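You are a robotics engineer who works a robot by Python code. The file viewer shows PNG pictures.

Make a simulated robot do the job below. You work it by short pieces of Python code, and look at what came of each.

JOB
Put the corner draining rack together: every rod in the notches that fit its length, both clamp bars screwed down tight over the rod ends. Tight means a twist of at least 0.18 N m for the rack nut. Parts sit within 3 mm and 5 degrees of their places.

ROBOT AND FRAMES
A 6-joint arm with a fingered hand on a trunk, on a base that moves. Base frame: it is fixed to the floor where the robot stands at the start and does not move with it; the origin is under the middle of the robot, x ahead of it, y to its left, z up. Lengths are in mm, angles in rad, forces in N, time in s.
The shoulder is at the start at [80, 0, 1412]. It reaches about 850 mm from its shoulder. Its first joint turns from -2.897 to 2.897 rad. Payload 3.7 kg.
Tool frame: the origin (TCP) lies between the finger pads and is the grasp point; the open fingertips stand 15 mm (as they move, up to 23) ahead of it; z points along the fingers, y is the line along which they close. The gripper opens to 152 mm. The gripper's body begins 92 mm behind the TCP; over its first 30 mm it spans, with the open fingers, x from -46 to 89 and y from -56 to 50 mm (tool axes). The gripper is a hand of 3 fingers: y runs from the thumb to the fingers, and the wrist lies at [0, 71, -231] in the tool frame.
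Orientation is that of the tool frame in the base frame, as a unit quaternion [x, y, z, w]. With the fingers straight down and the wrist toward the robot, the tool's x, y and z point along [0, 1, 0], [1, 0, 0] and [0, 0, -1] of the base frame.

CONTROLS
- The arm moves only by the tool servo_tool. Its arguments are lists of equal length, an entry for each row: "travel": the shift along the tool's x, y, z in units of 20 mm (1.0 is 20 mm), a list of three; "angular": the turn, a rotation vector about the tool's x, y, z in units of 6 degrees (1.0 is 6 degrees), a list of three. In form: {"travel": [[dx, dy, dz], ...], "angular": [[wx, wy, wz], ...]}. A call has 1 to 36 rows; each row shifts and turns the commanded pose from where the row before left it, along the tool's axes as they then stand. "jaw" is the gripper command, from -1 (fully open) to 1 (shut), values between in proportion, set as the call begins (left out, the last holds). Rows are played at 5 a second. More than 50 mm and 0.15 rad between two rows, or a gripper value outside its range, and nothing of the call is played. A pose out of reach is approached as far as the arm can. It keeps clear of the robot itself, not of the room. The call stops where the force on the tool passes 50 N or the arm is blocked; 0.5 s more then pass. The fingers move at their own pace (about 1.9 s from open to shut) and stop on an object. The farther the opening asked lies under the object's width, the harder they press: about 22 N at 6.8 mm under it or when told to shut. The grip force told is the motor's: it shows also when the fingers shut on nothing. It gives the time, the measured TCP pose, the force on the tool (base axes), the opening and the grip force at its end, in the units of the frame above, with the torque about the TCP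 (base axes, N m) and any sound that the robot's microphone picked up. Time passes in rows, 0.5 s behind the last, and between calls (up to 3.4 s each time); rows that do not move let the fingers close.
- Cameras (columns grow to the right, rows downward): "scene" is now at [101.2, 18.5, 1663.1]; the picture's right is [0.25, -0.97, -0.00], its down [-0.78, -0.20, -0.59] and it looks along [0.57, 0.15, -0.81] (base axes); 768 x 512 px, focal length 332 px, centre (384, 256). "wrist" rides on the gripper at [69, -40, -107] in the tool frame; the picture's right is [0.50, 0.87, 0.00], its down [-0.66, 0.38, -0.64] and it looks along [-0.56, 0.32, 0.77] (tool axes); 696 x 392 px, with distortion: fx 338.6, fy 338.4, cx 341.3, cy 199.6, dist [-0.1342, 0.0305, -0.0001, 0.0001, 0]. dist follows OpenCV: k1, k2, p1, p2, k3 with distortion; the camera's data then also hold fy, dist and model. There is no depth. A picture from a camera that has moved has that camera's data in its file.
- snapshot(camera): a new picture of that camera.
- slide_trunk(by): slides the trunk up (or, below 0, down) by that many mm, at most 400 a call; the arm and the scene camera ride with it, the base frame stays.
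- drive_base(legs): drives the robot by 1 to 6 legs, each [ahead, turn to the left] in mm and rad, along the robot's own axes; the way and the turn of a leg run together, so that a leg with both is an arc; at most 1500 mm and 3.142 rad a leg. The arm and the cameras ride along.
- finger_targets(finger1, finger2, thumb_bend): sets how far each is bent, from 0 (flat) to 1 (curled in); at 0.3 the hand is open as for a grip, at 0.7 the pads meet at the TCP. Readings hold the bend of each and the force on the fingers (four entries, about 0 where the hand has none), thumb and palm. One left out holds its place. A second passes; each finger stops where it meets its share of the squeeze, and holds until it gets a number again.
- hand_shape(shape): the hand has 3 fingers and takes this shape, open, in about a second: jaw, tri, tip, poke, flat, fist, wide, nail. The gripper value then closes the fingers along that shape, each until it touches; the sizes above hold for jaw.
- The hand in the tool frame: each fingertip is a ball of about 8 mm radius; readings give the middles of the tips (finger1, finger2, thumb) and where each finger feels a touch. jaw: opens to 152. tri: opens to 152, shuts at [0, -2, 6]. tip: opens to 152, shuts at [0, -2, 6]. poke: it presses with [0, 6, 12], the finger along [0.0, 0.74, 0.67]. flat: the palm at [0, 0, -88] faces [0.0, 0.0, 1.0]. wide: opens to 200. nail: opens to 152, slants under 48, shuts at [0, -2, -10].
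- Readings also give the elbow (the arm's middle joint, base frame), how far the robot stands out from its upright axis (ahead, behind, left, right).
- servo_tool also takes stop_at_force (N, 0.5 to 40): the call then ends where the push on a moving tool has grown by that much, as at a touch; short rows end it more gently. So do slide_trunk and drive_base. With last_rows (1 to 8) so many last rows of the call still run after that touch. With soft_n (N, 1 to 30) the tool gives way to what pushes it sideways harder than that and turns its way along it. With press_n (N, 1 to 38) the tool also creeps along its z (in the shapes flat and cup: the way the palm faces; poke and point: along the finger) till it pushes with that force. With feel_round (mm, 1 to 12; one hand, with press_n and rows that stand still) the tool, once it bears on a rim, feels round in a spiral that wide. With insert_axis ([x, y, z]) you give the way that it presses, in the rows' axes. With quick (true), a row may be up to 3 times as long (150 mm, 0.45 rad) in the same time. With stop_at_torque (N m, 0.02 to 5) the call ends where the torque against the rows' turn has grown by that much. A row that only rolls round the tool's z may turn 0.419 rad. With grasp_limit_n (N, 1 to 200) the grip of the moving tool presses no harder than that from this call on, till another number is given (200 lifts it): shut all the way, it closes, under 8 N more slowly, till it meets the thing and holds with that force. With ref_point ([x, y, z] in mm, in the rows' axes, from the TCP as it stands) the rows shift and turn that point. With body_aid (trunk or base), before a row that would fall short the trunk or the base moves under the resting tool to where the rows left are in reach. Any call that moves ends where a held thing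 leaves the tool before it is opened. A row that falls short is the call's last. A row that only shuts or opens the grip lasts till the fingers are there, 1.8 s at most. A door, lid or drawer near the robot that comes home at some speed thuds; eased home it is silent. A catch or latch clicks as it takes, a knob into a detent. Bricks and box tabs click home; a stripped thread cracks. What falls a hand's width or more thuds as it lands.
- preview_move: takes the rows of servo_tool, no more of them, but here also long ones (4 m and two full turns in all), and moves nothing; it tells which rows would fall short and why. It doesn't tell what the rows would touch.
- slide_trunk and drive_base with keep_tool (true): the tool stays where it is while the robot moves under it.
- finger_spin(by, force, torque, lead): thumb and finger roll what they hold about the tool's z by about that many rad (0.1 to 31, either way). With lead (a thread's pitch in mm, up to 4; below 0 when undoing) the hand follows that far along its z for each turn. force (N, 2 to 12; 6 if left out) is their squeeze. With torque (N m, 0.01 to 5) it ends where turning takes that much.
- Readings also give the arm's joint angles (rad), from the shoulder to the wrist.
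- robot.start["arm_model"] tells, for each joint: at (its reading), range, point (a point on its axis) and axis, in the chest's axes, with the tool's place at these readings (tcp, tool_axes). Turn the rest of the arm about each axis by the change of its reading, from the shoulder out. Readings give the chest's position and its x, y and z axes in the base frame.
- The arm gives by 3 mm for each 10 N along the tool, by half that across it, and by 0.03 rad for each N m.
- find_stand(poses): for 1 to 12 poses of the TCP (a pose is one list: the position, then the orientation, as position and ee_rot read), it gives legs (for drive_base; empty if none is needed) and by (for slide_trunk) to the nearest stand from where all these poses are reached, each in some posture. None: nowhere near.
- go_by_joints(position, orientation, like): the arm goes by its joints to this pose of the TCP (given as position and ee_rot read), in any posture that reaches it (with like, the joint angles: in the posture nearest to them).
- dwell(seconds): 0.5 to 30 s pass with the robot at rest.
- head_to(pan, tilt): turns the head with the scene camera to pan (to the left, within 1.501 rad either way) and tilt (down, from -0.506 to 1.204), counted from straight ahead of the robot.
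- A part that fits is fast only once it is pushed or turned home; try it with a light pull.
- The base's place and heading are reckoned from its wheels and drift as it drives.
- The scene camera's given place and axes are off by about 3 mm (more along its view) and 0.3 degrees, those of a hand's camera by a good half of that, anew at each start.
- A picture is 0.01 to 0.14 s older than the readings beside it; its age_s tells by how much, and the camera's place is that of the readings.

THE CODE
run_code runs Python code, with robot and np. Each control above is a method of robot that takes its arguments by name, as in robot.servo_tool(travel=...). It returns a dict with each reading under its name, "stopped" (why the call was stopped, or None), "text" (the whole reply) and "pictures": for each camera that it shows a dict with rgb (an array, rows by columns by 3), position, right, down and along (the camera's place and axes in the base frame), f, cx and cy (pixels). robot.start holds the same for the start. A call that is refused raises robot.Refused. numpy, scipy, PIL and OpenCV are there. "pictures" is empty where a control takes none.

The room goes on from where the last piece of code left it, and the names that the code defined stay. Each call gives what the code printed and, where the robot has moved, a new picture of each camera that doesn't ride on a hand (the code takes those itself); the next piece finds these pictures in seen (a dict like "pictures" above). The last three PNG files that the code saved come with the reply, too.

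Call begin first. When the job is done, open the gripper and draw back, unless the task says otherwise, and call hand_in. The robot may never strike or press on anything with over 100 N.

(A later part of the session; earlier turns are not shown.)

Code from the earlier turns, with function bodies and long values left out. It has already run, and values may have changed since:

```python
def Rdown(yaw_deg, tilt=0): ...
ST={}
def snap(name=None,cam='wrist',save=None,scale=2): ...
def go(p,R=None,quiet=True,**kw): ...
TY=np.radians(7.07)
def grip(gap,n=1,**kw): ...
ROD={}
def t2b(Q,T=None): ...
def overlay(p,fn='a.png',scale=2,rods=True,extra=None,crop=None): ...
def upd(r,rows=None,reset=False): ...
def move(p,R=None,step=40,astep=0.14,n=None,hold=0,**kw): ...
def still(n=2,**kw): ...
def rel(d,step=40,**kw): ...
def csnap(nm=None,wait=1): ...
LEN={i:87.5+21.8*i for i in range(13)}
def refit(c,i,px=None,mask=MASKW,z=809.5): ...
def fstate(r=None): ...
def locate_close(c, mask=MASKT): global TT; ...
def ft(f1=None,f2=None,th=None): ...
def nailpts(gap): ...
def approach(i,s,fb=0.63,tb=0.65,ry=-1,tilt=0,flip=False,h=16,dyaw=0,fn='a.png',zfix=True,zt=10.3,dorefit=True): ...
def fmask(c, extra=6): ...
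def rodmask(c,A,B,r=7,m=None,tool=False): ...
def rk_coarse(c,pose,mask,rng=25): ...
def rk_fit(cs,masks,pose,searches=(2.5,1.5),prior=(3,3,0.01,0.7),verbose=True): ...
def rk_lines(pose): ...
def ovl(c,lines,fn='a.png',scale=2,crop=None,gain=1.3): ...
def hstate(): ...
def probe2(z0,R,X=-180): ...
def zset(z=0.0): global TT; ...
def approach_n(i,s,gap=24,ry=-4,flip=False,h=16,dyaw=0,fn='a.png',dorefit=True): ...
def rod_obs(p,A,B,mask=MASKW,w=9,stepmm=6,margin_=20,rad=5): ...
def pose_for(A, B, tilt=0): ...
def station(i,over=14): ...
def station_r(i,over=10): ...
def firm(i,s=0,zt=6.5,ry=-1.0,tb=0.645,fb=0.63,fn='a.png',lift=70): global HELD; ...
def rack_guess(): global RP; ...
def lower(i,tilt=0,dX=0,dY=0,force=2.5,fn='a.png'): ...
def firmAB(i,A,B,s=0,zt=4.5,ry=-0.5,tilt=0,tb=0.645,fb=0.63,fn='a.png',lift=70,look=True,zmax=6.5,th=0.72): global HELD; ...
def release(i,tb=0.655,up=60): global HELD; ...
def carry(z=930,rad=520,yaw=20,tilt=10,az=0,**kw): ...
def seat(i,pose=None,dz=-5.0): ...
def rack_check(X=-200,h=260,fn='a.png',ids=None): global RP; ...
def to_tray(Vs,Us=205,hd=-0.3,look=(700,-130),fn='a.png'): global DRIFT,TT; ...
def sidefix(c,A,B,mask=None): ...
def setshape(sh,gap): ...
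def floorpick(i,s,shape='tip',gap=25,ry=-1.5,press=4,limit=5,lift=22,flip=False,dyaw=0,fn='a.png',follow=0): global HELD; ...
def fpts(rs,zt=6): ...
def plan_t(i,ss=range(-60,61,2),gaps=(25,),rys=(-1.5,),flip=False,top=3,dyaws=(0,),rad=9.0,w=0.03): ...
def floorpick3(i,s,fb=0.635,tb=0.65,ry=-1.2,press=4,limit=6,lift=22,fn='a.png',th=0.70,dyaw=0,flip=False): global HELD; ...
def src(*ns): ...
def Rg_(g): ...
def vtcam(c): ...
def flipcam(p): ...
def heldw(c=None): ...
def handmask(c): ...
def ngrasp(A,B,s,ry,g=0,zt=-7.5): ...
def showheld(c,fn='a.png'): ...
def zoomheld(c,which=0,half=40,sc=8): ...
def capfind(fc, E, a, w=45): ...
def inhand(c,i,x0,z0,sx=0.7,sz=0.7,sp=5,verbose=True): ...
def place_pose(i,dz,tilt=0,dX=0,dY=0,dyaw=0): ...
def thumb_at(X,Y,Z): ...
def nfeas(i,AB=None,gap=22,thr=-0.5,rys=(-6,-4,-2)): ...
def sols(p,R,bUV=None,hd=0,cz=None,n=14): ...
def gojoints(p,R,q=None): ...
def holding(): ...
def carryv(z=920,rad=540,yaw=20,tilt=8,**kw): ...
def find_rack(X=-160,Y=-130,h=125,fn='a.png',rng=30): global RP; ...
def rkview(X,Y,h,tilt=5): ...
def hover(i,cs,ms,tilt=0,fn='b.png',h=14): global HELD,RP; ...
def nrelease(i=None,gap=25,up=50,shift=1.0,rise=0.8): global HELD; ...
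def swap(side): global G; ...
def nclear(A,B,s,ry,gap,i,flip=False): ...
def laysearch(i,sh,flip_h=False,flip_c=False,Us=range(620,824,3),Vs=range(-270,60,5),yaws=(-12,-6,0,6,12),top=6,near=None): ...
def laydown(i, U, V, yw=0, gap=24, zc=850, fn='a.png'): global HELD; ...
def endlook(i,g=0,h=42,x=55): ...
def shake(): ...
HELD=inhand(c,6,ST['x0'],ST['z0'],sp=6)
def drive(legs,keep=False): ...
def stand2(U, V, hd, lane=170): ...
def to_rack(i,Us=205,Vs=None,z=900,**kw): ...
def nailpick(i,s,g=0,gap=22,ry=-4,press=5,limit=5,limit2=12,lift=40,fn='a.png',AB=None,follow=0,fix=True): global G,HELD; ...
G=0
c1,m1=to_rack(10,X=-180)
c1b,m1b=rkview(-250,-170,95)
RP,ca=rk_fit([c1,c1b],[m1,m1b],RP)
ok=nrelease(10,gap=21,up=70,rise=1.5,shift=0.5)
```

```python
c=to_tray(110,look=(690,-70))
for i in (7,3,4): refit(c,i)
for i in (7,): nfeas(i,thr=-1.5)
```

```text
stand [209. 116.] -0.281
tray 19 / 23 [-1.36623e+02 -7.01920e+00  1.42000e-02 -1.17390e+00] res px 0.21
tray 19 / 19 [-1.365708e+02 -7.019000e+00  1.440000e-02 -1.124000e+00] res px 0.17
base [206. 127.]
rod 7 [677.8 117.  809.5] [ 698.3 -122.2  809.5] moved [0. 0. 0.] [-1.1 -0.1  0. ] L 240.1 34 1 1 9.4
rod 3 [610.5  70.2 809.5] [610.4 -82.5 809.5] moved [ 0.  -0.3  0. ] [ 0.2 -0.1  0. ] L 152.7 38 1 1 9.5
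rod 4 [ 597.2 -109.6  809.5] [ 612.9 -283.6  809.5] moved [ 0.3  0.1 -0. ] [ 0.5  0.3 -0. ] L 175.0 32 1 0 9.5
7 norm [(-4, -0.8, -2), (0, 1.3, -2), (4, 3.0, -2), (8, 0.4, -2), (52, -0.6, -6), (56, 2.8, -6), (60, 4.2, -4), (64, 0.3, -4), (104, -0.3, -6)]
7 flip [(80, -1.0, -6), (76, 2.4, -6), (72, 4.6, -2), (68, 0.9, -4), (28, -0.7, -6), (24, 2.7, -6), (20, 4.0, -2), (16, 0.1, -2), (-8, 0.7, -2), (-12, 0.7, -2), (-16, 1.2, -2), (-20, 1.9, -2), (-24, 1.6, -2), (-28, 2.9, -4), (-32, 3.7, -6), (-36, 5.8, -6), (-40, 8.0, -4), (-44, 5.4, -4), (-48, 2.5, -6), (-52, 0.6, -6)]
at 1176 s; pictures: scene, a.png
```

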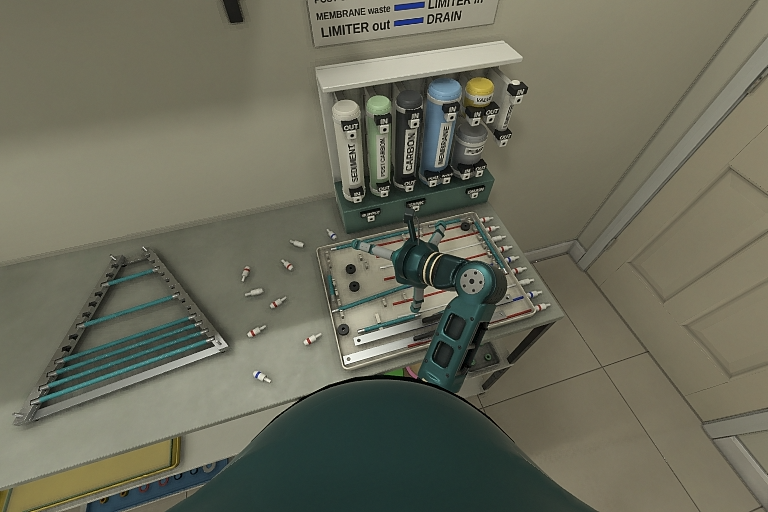

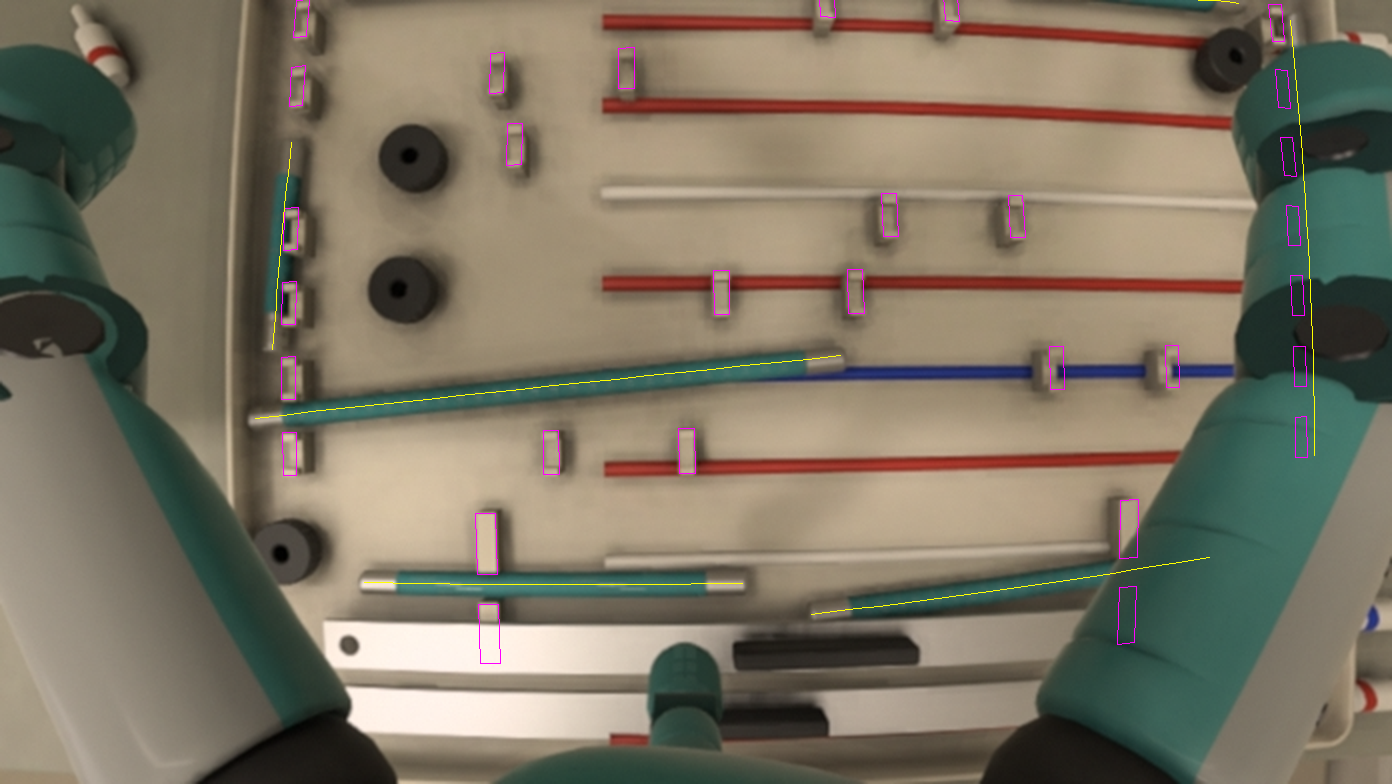

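```python
def prelook(i,s,g=0,ry=-4,fn='b.png',gap=22):
    global G
    setshape('nail',gap); G=g
    A,B=[t2b(P) for P in ROD[i]]; p,R=ngrasp(A,B,s,ry,g)
    if ST['p'][2]<870: rel([0,0,875-ST['p'][2]])
    go(p+[0,0,max(75,min(100,ST['p'][2]-p[2]))],R); go(p+[0,0,48],R); c=csnap(wait=2); locate_close(c,fmask(c))
    if fn: overlay(c,fn,scale=1)
prelook(7,4)
ok=nailpick(7,4,ry=-3,follow=2); print(ok)
```

```text
close fix 6 [-0.77  0.23  0.    0.32]
side fix [0.12 0.21] 37
z 802.3 F [-0.37, 0.43, 4.07] T [0.04, 0.0, 0.03] gap 22.1 ff 0.1 [1.1, 1.5, 0.1, 0.0, 1.8, 0.1] [[16.0, 9.6, -9.5], [-16.0, 9.9, -10.1], [0.3, -18.8, -10.5]] [[15.4, 9.1, -1.5], [-15.7, 9.4, -2.3], [-0.1, -18.3, -2.3]]  []
z 802.6 F [-0.95, -0.11, 4.9] T [0.02, -0.04, 0.04] gap 8.6 ff 4.7 [6.0, 6.5, 0.0, 0.0, 7.5, 0.0] [[6.6, 3.9, -10.0], [-8.0, 5.3, -8.9], [-0.1, -17.1, -9.7]] [[3.4, 0.4, -6.6], [-4.6, 1.2, -6.5], [0.3, -12.2, -6.0]]  []
z 803.2 F [1.18, 0.0, 3.91] T [0.03, 0.0, -0.01] gap 8.8 ff 5.3 [7.0, 7.3, 0.0, 0.0, 8.1, 0.0] [[6.6, 3.9, -10.0], [-8.0, 5.3, -8.9], [-0.1, -17.1, -9.7]] [[2.8, 0.7, -6.0], [-5.1, 2.3, -6.0], [-0.1, -11.9, -7.3]]  []
z 839.7 F [0.1, -0.01, -0.69] T [0.0, -0.01, -0.02] gap 8.1 ff 4.8 [6.4, 4.9, 0.0, 0.0, 4.7, 0.0] [[6.6, 3.9, -10.0], [-7.7, 4.2, -9.5], [-0.1, -17.1, -9.7]] [[3.1, 1.2, -4.4], [-2.8, 1.5, -5.5], [-0.2, -12.2, -7.5]]  []
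inhand [-124.6   -2.4   -2. ] [115.2 -11.  -11.2] n 43 w 9.36 ends [-1] res 0.18 [-0.   0.   0.4  0.1  0.7 -0. ]
True
at 1198 s; pictures: scene, b.png, a.png
```

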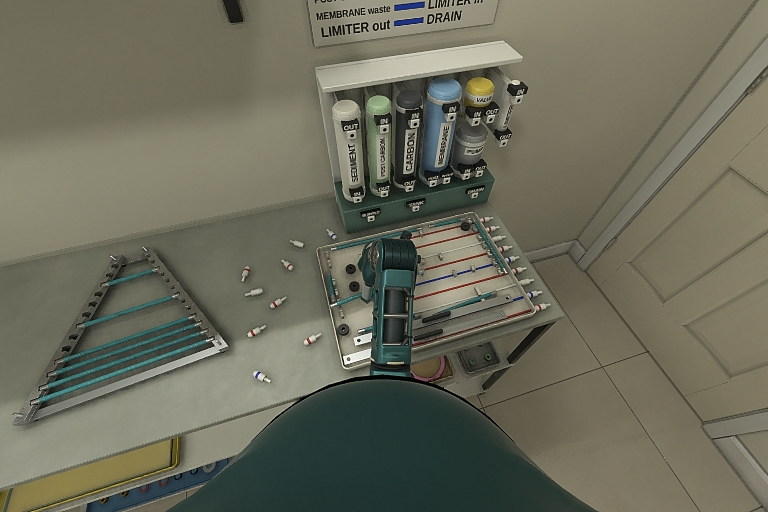

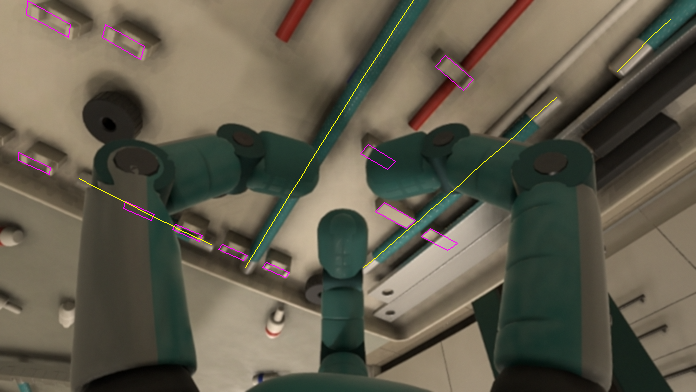

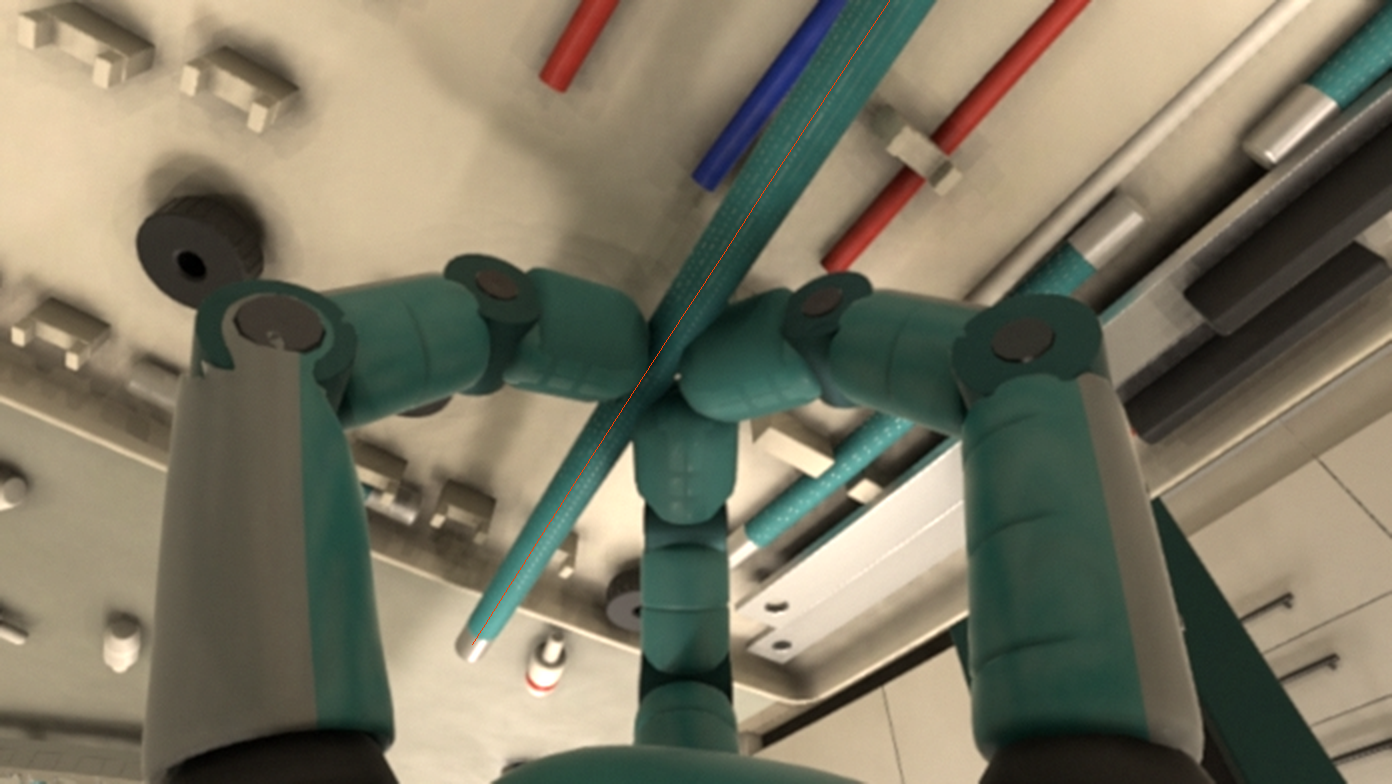

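```python
def regrip(i,U,V,yw=0,limit2=12,ds=0,fn='a.png',zc=845):
    global HELD
    a=np.array([np.sin(np.radians(yw)),-np.cos(np.radians(yw)),0]); C=np.array([U,V,809.0]); L=LEN[i]
    A,B=t2b(C-a*L/2),t2b(C+a*L/2); x0=(HELD[0][0]+HELD[1][0])/2; sg=-1 if abs(G)%120==0 else 1
    pg,Rg=ngrasp(A,B,-x0,6.5*sg,G); Rv=Rg@Rg_(G)
    if ST['p'][2]<zc: rel([0,0,zc-ST['p'][2]],step=8)
    go([pg[0],pg[1],ST['p'][2]],Rg,step=15,astep=0.08); go(pg+[0,0,18],Rg,step=8); assert holding()
    move(pg+[0,0,-1],Rg,step=2,stop_at_force=3)
    still(5,grasp_limit_n=2); grip(22); pa=ST['p'].copy()
    if ds: rel([0,0,1]); rel(Rv[:,0]*ds,step=3)
    still(7,press_n=5); fstate()
    still(8,press_n=5,jaw=1,grasp_limit_n=5); fstate()
    still(6,press_n=4,grasp_limit_n=limit2); fstate()
    rel([0,0,40],step=5,hold=5); fstate(); c=csnap(wait=0); assert holding()
    x0-=ds; HELD=[np.array([x0+k*L/2,6.5*sg,-6.8]) for k in(-1,1)]; HELD=inhand(c,i,x0,-6.8,sp=6); ST['x0']=x0;ST['z0']=-6.8
    showheld(c,fn)
ROD.pop(7); regrip(7,797,-141,4,ds=-4)
```

```text
z 802.9 F [0.22, 0.23, 3.69] T [0.05, 0.0, 0.02] gap 22.1 ff 0.0 [1.7, 2.1, 0.0, 0.0, 2.1, 0.0] [[16.1, 8.6, -10.3], [-17.3, 9.9, -9.9], [0.0, -19.0, -10.5]] [[16.2, 9.6, -1.8], [-16.9, 9.6, -2.3], [0.0, -18.0, -2.4]]  []
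z 802.8 F [-1.22, 0.05, 5.38] T [-0.01, -0.02, -0.03] gap 9.1 ff 4.9 [7.1, 6.5, 0.0, 0.0, 6.2, 0.0] [[7.3, 4.4, -9.7], [-7.7, 4.1, -9.6], [-0.3, -17.3, -10.6]] [[4.0, 0.6, -6.5], [-3.6, 1.8, -5.8], [0.1, -12.0, -6.4]]  []
z 802.4 F [-0.4, 0.0, 3.65] T [-0.01, -0.03, 0.01] gap 9.7 ff 5.0 [8.1, 7.1, 0.0, 0.0, 6.3, 0.0] [[7.0, 4.3, -10.7], [-8.0, 5.4, -11.8], [-0.1, -16.8, -10.8]] [[4.2, 0.2, -6.9], [-4.4, 1.5, -6.4], [0.5, -11.9, -7.9]]  []
z 840.6 F [0.17, -0.15, -0.46] T [-0.02, 0.02, -0.01] gap 8.0 ff 8.7 [9.4, 7.7, 0.1, 0.0, 7.6, 0.1] [[6.9, 4.0, -10.2], [-8.9, 3.2, -10.0], [-0.5, -16.4, -10.9]] [[3.7, 0.9, -5.3], [-3.0, 2.5, -4.8], [-0.7, -11.0, -8.7]]  []
inhand [-120.6   -3.3   -2.9] [119.3  -9.9 -10.6] n 45 w 9.15 ends [-1] res 0.23 [-0.   0.   0.3  0.1  0.5 -0. ]
at 1216 s; pictures: scene, a.png
```

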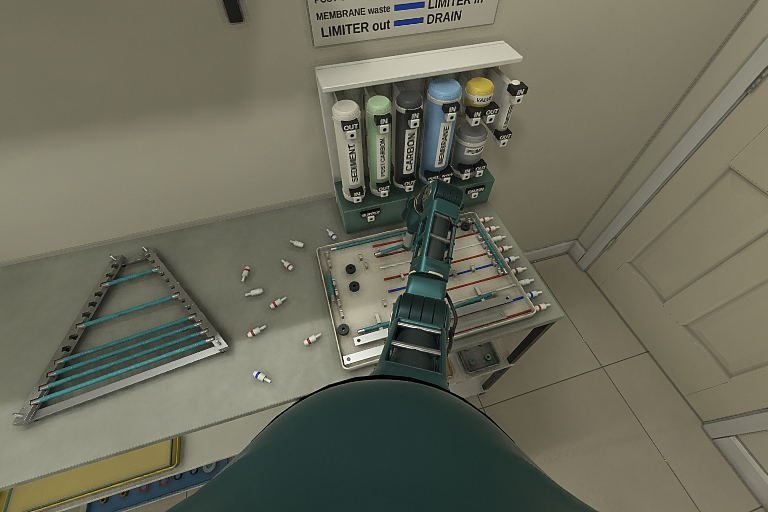

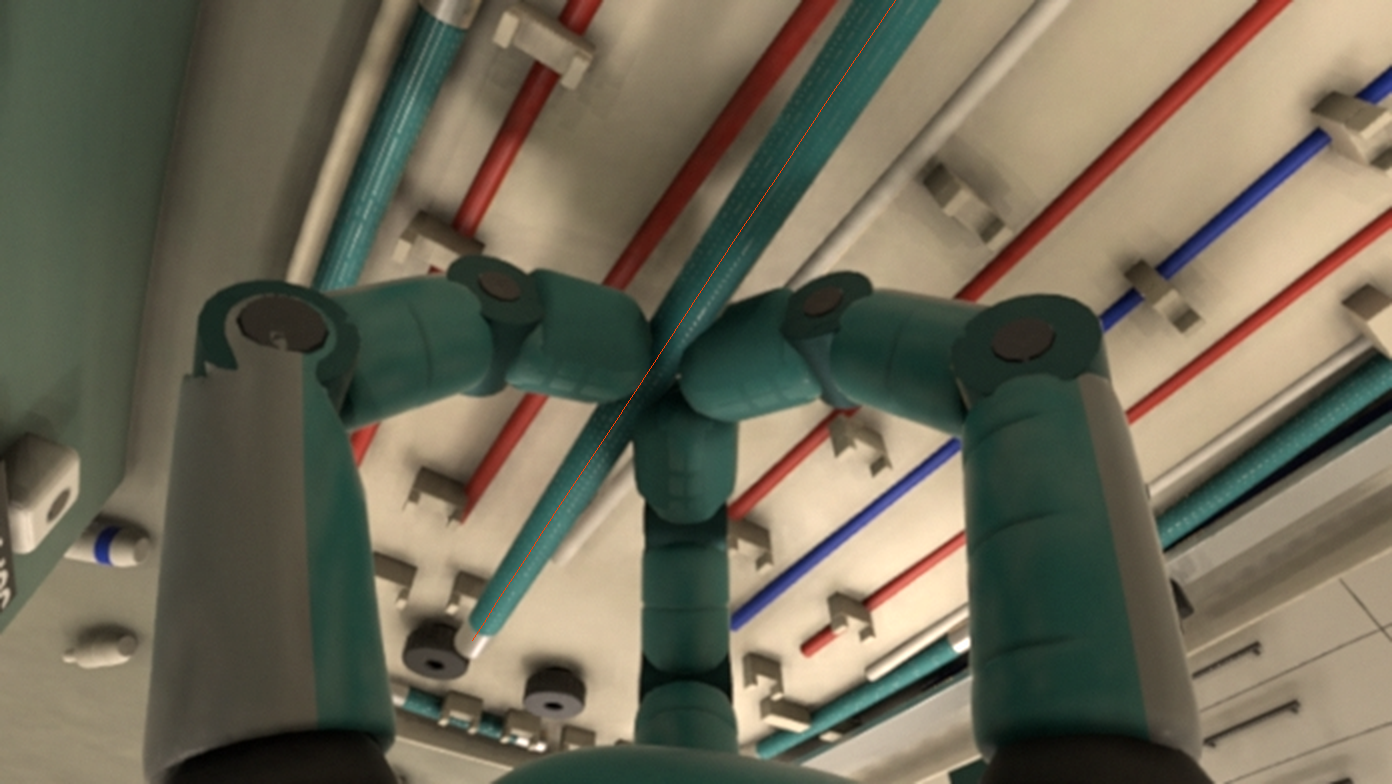

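```python
rel([0,0,-12],step=6); shake(); still(10); c=csnap(); fstate(); h=inhand(c,7,ST['x0'],ST['z0'],sp=6)
assert holding() and abs(h[0][2]-HELD[0][2])<2.5
c1,m1=to_rack(7); fstate()
c2=hover(7,[c1],[m1],fn='b.png')
```

```text
z 828.2 F [0.02, -0.2, -0.66] T [0.01, -0.02, 0.03] gap 7.8 ff 7.9 [9.7, 8.1, 0.1, 0.1, 7.7, 0.0] [[6.9, 4.0, -10.2], [-8.9, 3.2, -10.0], [-0.5, -16.4, -10.9]] [[2.7, 0.8, -5.5], [-2.6, 2.1, -5.1], [-0.5, -11.2, -8.3]]  []
z 828.3 F [0.07, -0.03, -0.47] T [-0.01, -0.03, 0.0] gap 7.8 ff 8.1 [9.8, 8.1, 0.0, 0.0, 7.7, 0.0] [[6.9, 4.0, -10.2], [-8.9, 3.2, -10.0], [-0.5, -16.4, -10.9]] [[3.9, 1.1, -5.1], [-2.7, 2.0, -4.7], [0.4, -10.7, -7.9]]  []
inhand [-120.6   -3.2   -2.7] [119.3 -10.2 -10.8] n 46 w 9.17 ends [-1] res 0.19 [-0.   0.   0.3  0.   0.6 -0. ]
stand [202. 706.] -0.154 hand [597. 609. 900.]
z 900.7 F [-0.8, -0.9, -1.2] T [0.0, -0.04, 0.04] gap 7.7 ff 8.5 [10.1, 8.0, 0.0, 0.1, 8.0, 0.0] [[6.9, 4.0, -10.2], [-8.9, 3.2, -10.0], [-0.5, -16.4, -10.9]] [[2.6, 0.8, -4.0], [-3.6, 2.5, -3.6], [0.9, -11.4, -7.6]]  []
rack [723.3698, 692.5785, 0.2285, 827.5024] d [-0.454, -0.004, 0.003, 0.333] [33] res 0.08
score 8.2
z 952.9 F [0.11, -0.2, -0.48] T [0.01, -0.01, -0.03] gap 7.7 ff 8.6 [10.0, 8.0, 0.0, 0.0, 8.0, 0.1] [[6.9, 4.0, -10.2], [-8.9, 3.2, -10.0], [0.5, -16.4, -9.6]] [[2.9, 1.2, -4.6], [-2.5, 2.4, -4.3], [-0.3, -11.3, -7.5]]  []
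inhand [-120.5   -3.2   -0.4] [119.2 -10.3 -13.1] n 27 w 9.35 ends [-1] res 0.21 [-0.   0.   0.3  0.   0.6 -0. ]
z 868.0 F [-0.03, -0.03, -0.98] T [0.01, 0.03, 0.01] gap 7.6 ff 8.1 [10.0, 8.0, 0.1, 0.1, 8.0, 0.1] [[6.9, 4.0, -10.2], [-8.9, 3.2, -10.0], [0.5, -16.4, -9.6]] [[2.7, 0.7, -3.7], [-3.0, 2.2, -3.9], [-0.1, -11.0, -7.7]]  []
inhand [-120.5   -3.2   -0.3] [119.2 -10.4 -13.2] n 45 w 9.4 ends [-1] res 0.16 [-0.   0.   0.3  0.   0.6 -0. ]
z 834.7 F [0.08, 0.09, -0.4] T [-0.03, 0.0, -0.02] gap 7.6 ff 8.1 [10.0, 7.9, 0.1, 0.1, 8.3, 0.0] [[6.9, 4.0, -10.2], [-8.9, 3.2, -10.0], [0.5, -16.4, -9.6]] [[3.0, 1.6, -4.8], [-2.9, 1.8, -3.6], [-0.3, -11.0, -6.5]]  []
inhand [-1.205e+02 -3.300e+00 -1.000e-01] [119.2 -10.4 -13.4] n 44 w 9.51 ends [-1] res 0.19 [-0.   0.   0.3  0.   0.6 -0. ]
rack [723.452, 693.0337, 0.2284, 827.2541] d [0.082, 0.455, -0.0, -0.248] [33, 5, 6] res 0.09
[[-175.5, 119.1, 13.1], [-175.1, -121.0, 13.7]] F [0.08, 0.09, -0.4] T [-0.03, 0.0, -0.02] ff 8.1   []
at 1268 s; pictures: scene, a.png, b.png
```

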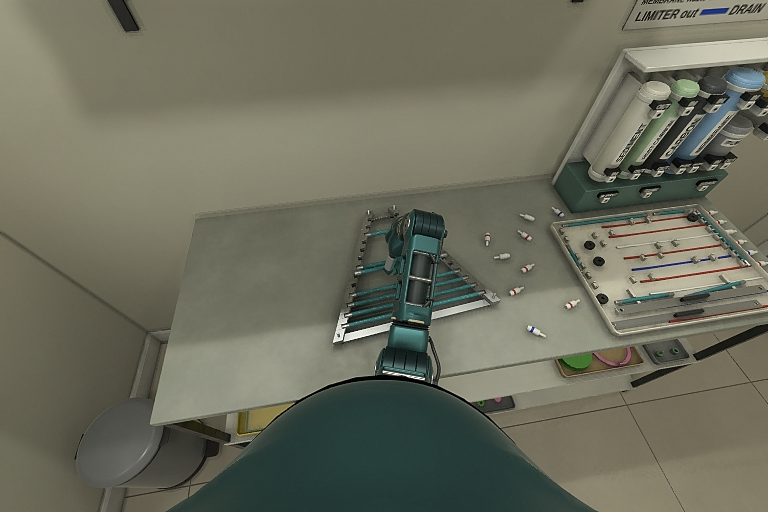

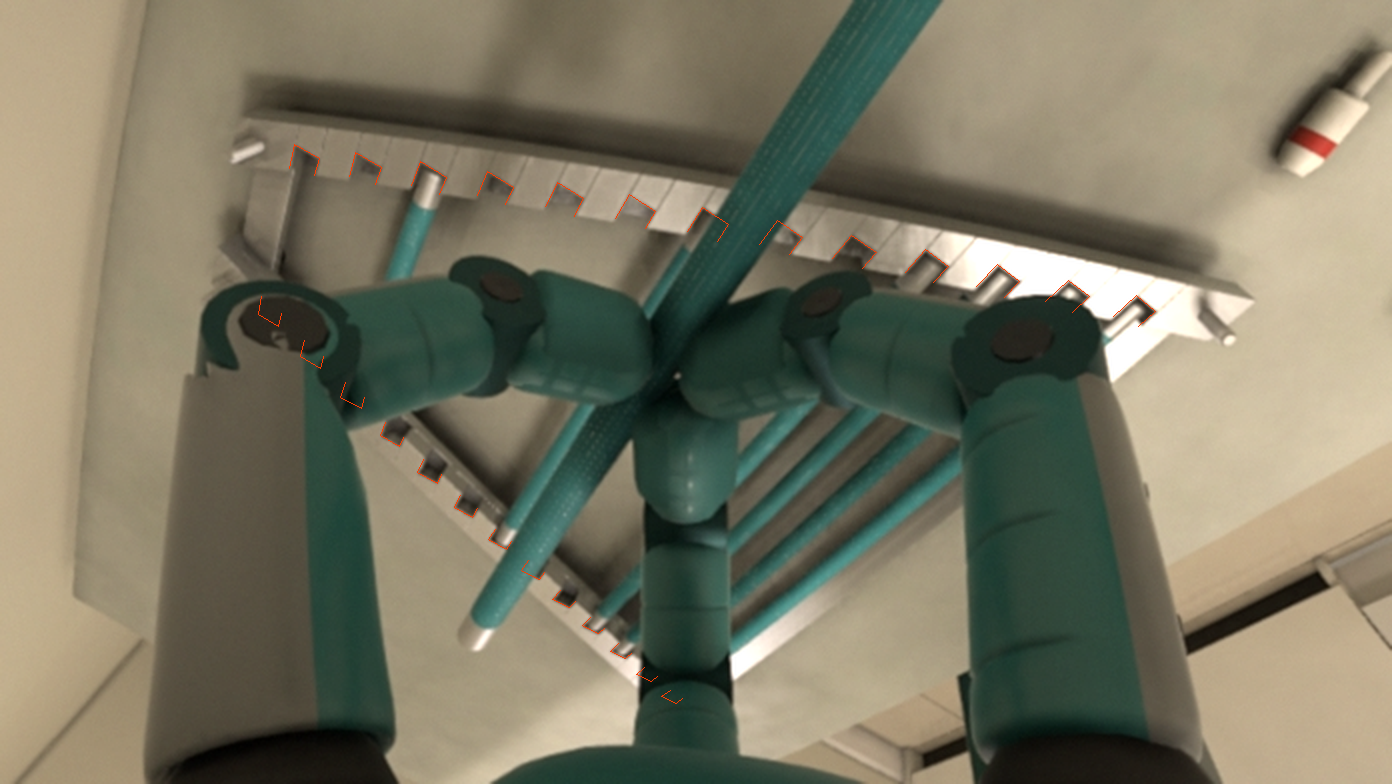

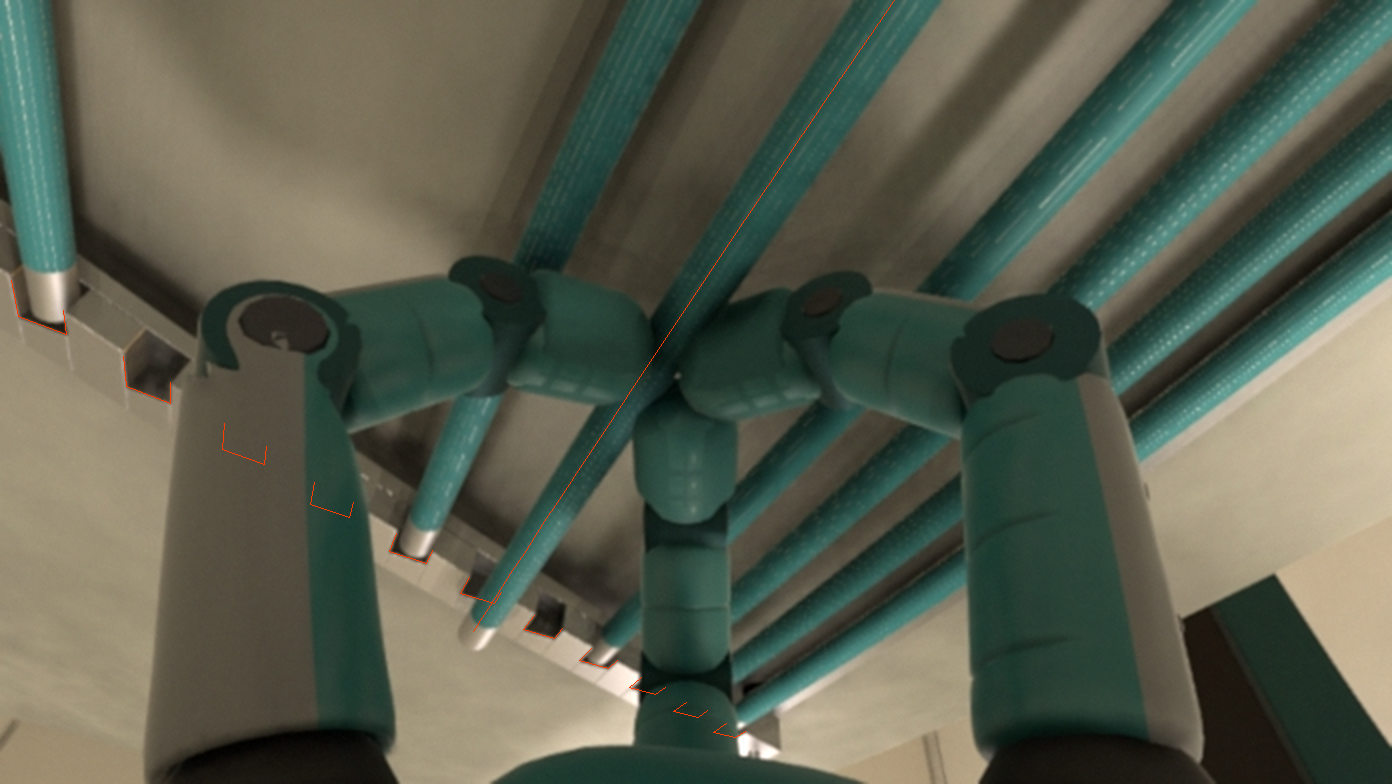

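```python
ST['z0']=-5.3; HELD=inhand(c2,7,ST['x0'],ST['z0'],sp=10)
p,R=place_pose(7,13,10); go(p,R,step=5,astep=0.05)
dz=lower(7,tilt=10,force=1.8,dX=0.3,fn='a.png'); fstate(); c=csnap(wait=0); HELD=inhand(c,7,ST['x0'],ST['z0'],sp=10); hstate()
```

```text
inhand [-120.6   -3.4   -0.3] [119.2  -9.4 -10.2] n 42 w 9.67 ends [-1] res 0.18 [-0.   0.   0.2 -0.1  0.5 -0. ]
[[-174.6, 120.8, -5.7], [-175.2, -119.3, -5.4]] F [0.43, -0.22, 0.29] T [-0.07, -0.04, 0.0] ff 11.9   []
z 816.1 F [0.43, -0.22, 0.29] T [-0.07, -0.04, 0.0] gap 7.2 ff 11.9 [0.1, 15.0, 0.0, 0.0, 16.4, 0.0] [[6.4, 3.0, -10.2], [-6.5, 3.9, -10.0], [0.0, -16.9, -10.7]] [None, [-2.8, 0.1, -6.2], [0.1, -12.6, -7.0]]  []
inhand [-120.6   -3.    -0.3] [119.2 -10.  -10.2] n 41 w 9.7 ends [-1] res 0.13 [-0.   0.   0.2  0.   0.6 -0. ]
[[-175.2, 120.6, -5.7], [-174.9, -119.5, -5.5]] F [0.43, -0.22, 0.29] T [-0.07, -0.04, 0.0] ff 11.9   []
at 1275 s; pictures: scene, a.png
```

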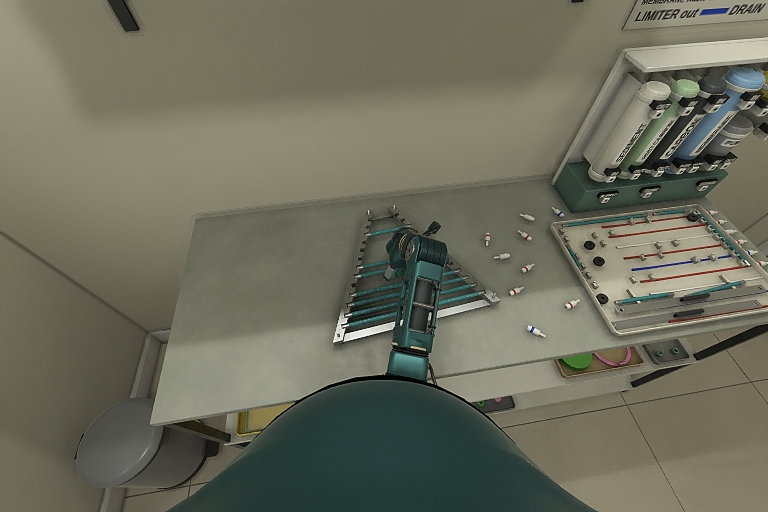

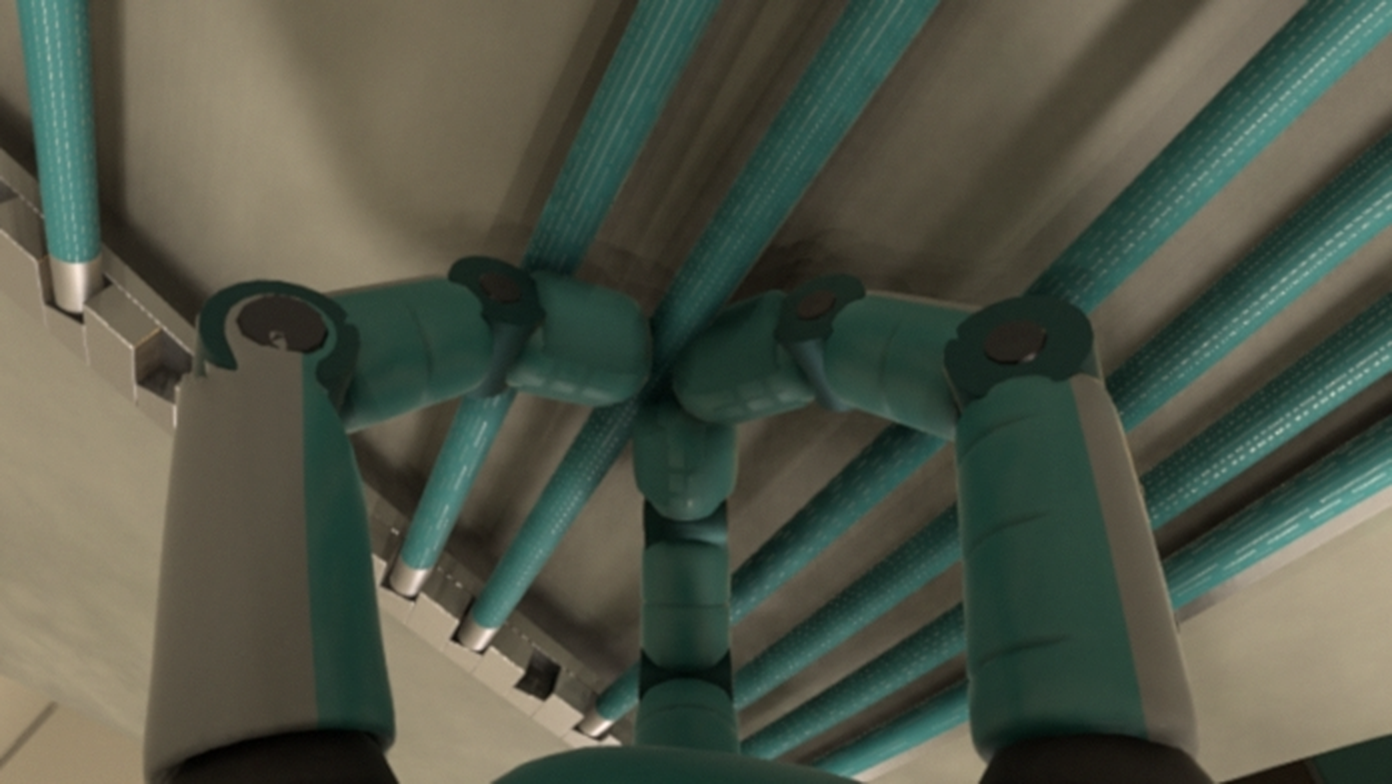

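```python
ok=nrelease(7,gap=21,up=70,rise=2,shift=0.5)
if ok:
    ca=rack_check(X=-170,h=250,fn='b.png',ids=[6,7,9])
    c=to_tray(90,look=(660,-110))
    for i in (3,4): refit(c,i)
else: ovl(csnap(),[],'a.png')
```

```text
z 819.8 F [-0.3, 0.01, 0.15] T [-0.01, -0.01, 0.01] gap 20.6 ff 0.2 [0.1, 0.0, 0.0, 0.0, 0.0, 0.1] [[15.8, 8.8, -9.2], [-16.0, 9.0, -11.2], [-0.4, -19.6, -9.6]] None  []
rack [724.1187, 692.7316, 0.2293, 827.1373] d [0.667, -0.302, 0.001, -0.117] [44] res 0.05
6 want X -149.8 [-150.3  109.9   -5. ] [-150.6 -109.7   -5. ] 1 1 L 219.6 w 10.34
7 want X -174.8 [-175.4  121.4   -5. ] [-175.5 -120.1   -5. ] 1 1 L 241.5 w 10.32
9 want X -224.7 [-225.4  143.2   -5. ] [-226.1 -142.6   -5. ] 1 1 L 285.7 w 10.78
stand [206.  93.] -0.296
tray 18 / 20 [-1.633744e+02 -1.653960e+01  5.600000e-03 -9.787000e-01] res px 0.21
tray 20 / 20 [-1.63394e+02 -1.65115e+01  5.10000e-03 -9.34600e-01] res px 0.26
base [206. 100.]
rod 3 [610.4  70.5 809.5] [610.2 -82.2 809.5] moved [-0.1  0.3 -0. ] [-0.2  0.2 -0. ] L 152.8 38 1 1 9.5
rod 4 [ 597.1 -109.7  809.5] [ 612.7 -284.   809.5] moved [-0.1 -0.1  0. ] [-0.2 -0.4  0. ] L 175.0 46 1 1 9.5
at 1304 s; pictures: scene, b.png, a.png
```

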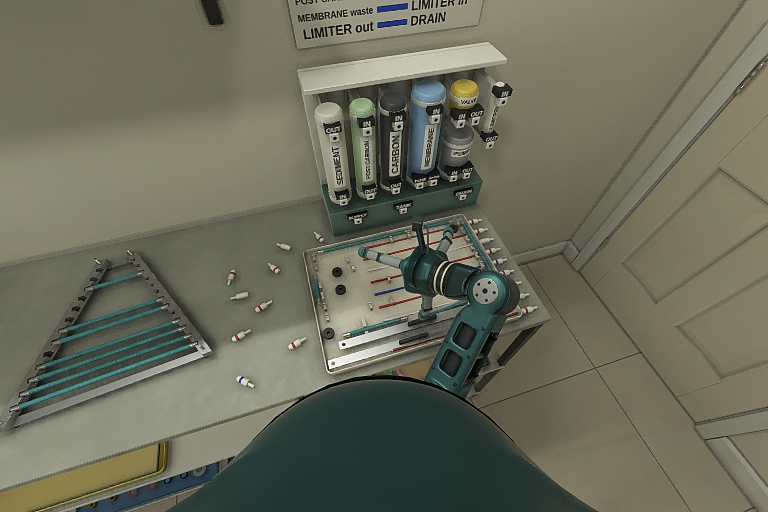

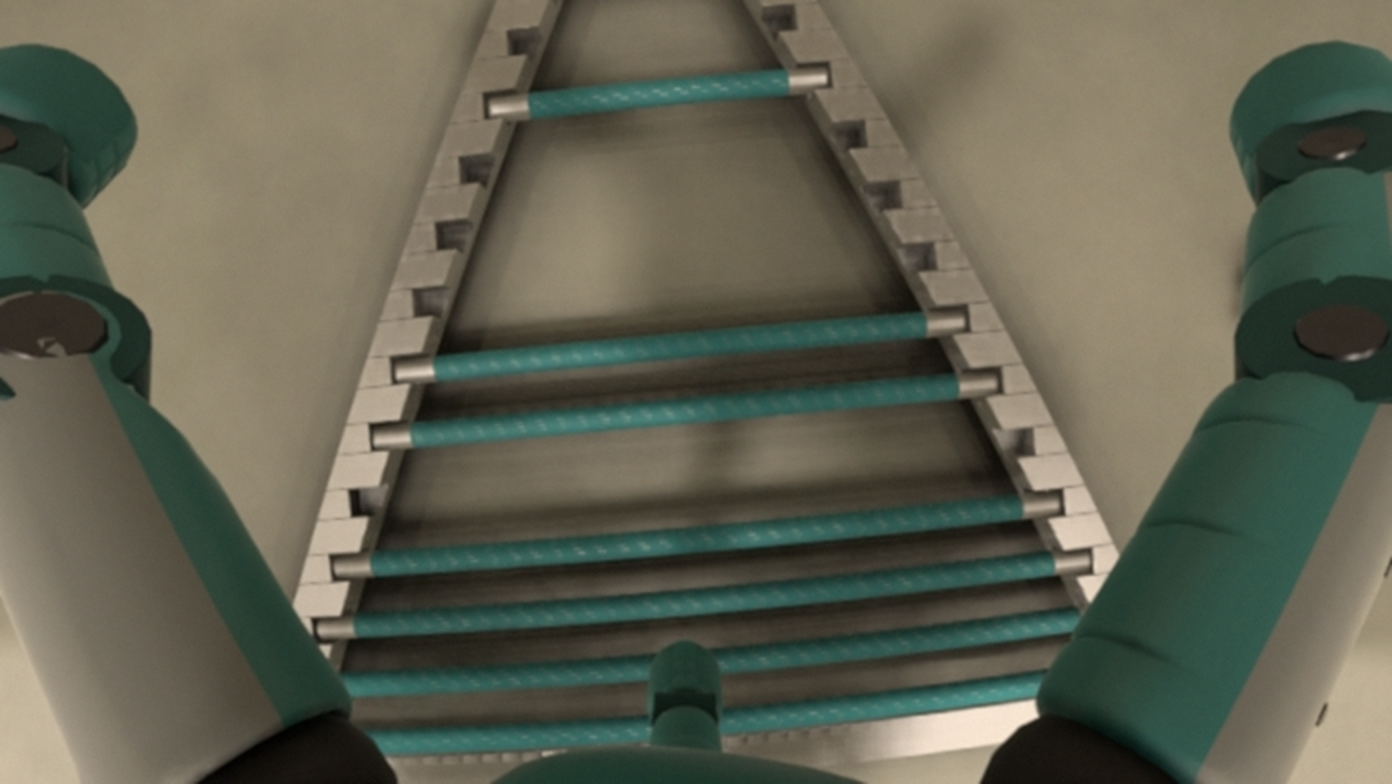

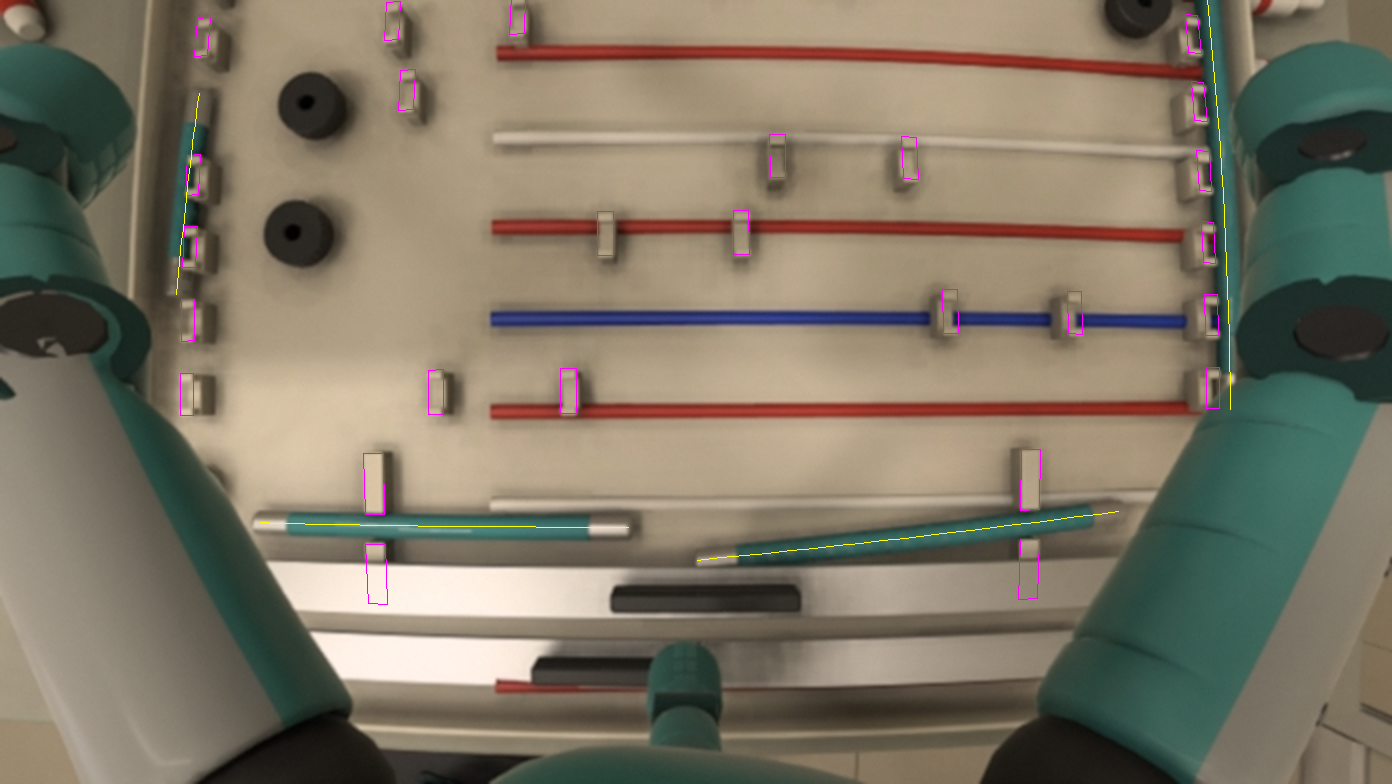

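```python
go(t2b([700,-60,960]),Rdown(np.degrees(TY)+10,0))
FT={}
for b_ in (0.0,0.1,0.2,0.3,0.4,0.5,0.6):
    ft(b_,b_,b_); still(2); FT[b_]=np.array(ST['r']['fingertips']); print(b_,ST['r']['fingertips'],ST['r']['bend'])
ft(0.2,0.2,0.6)
for b_ in (0.7,0.8,0.9,1.0):
    ft(th=b_); still(2); print(b_,ST['r']['fingertips'],ST['r']['bend'])
ft(th=0.55); ft(0.0,0.0); still(2); c=csnap(); ovl(c,[],'a.png',scale=1)
upd(robot.hand_shape(shape='poke')); still(2); print(ST['r']['fingertips'],ST['r']['bend']); c=csnap(); ovl(c,[],'b.png',scale=1)
```

```text
0.0 [[93.4, 54.4, -9.3], [-98.2, 56.4, -10.9], [-0.3, -113.0, -13.9]] [0.09, 0.04, 0.0]
0.1 [[93.9, 54.0, -7.1], [-94.3, 54.7, -8.1], [0.3, -105.9, -7.1]] [0.09, 0.08, 0.0]
0.2 [[87.2, 51.3, -1.9], [-90.6, 53.0, -4.1], [-0.3, -95.9, -1.0]] [0.15, 0.12, 0.1]
0.3 [[83.3, 47.9, 2.1], [-84.3, 48.4, 2.6], [-0.6, -86.8, 5.3]] [0.2, 0.18, 0.16]
0.4 [[80.2, 46.7, 2.5], [-79.4, 46.4, 2.8], [-0.5, -90.5, 3.0]] [0.22, 0.23, 0.18]
0.5 [[66.6, 39.8, 8.2], [-67.2, 39.2, 8.4], [-0.1, -75.2, 7.9]] [0.33, 0.34, 0.33]
0.6 [[52.4, 30.4, 10.9], [-51.6, 30.2, 10.8], [0.5, -56.6, 12.5]] [0.42, 0.43, 0.55]
0.7 [[74.0, 42.5, 6.2], [-74.5, 43.7, 5.6], [0.3, -25.8, 9.8]] [0.29, 0.29, 0.64]
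0.8 [[83.5, 47.9, 0.7], [-79.7, 45.5, 2.8], [0.2, -2.3, -1.1]] [0.21, 0.24, 0.77]
0.9 [[83.5, 47.9, 0.7], [-79.7, 45.5, 2.8], [-0.1, 10.9, -10.6]] [0.2, 0.24, 0.76]
1.0 [[83.5, 47.9, 0.7], [-79.7, 45.5, 2.8], [0.3, 23.2, -23.6]] [0.2, 0.24, 0.89]
[[16.3, 10.2, -33.9], [-16.7, 9.6, -33.8], [-0.4, 0.2, 5.5]] [0.78, 0.78, 0.9]
at 1337 s; pictures: scene, a.png, b.png
```

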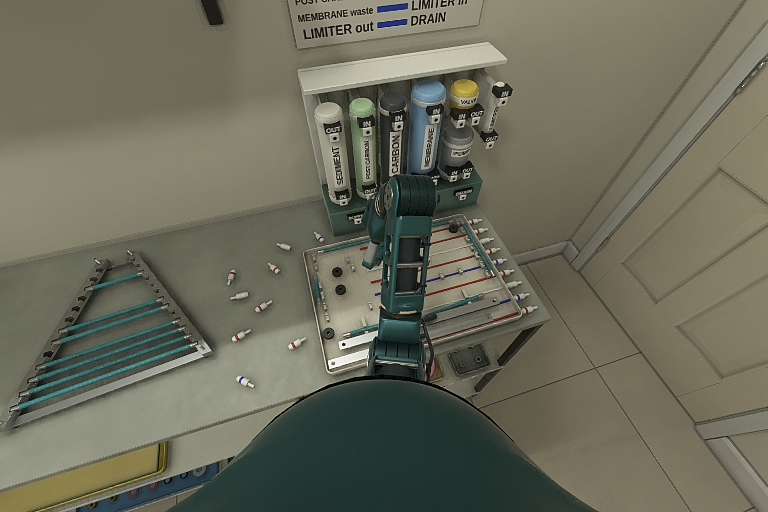

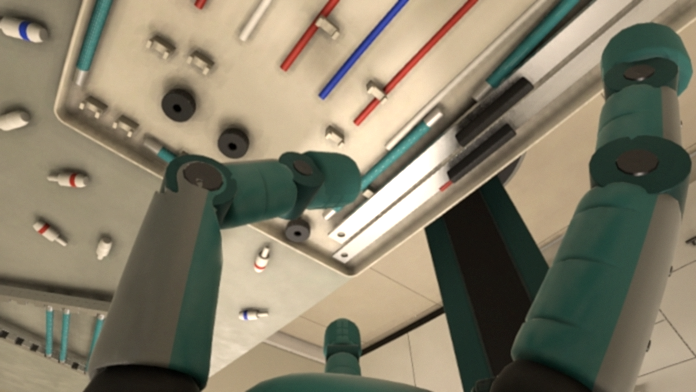

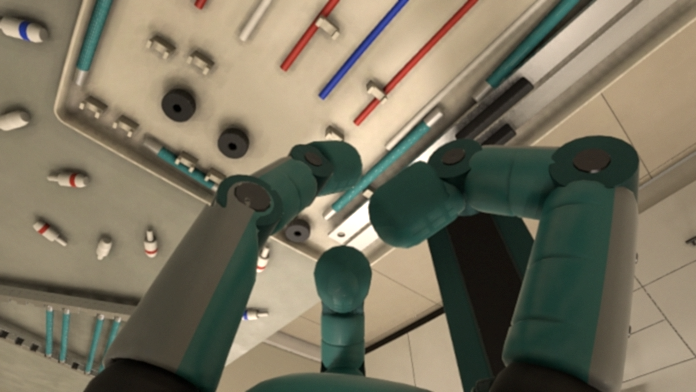

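```python
still(1,grasp_limit_n=200); upd(robot.hand_shape(shape='jaw'))
FT={}
for b_ in (0.0,0.1,0.2,0.3,0.35,0.4,0.45,0.5,0.55,0.6):
    ft(b_,b_,b_); still(3); t=np.array(ST['r']['fingertips']); FT[b_]=(np.linalg.norm(t[:,:2],axis=1).mean(),t[:,2].mean()); print(b_,np.round(FT[b_],1),np.linalg.norm(t[:,:2],axis=1).round(1),ST['r']['bend'])
ft(0.0,0.42,0.42); still(4); print(ST['r']['fingertips']); c=csnap(); ovl(c,[],'a.png')
s=snap(cam='scene')
```

```text
0.0 [114.7 -13.5] [114.  114.9 115.3] [0.0, 0.01, 0.0]
0.1 [107.3  -6.8] [107.3 107.5 107.2] [0.1, 0.1, 0.0]
0.2 [96.8  0.2] [97.3 96.8 96.3] [0.2, 0.2, 0.11]
0.3 [84.8  5.9] [84.2 84.4 85.8] [0.3, 0.3, 0.3]
0.35 [74.8  6. ] [74.4 74.9 75.1] [0.35, 0.35, 0.34]
0.4 [66.   5.5] [66.  66.1 66. ] [0.4, 0.4, 0.4]
0.45 [55.8  6.2] [55.8 55.4 56.2] [0.45, 0.45, 0.44]
0.5 [46.7  5.8] [47.  47.6 45.6] [0.5, 0.5, 0.5]
0.55 [37.  6.] [37.1 36.7 37.2] [0.55, 0.55, 0.55]
0.6 [27.5  6.1] [27.6 27.6 27.4] [0.6, 0.6, 0.6]
[[100.6, 58.0, -12.9], [-52.2, 30.7, 5.8], [0.1, -57.9, 5.4]]
at 1357 s; pictures: scene, a.png
```

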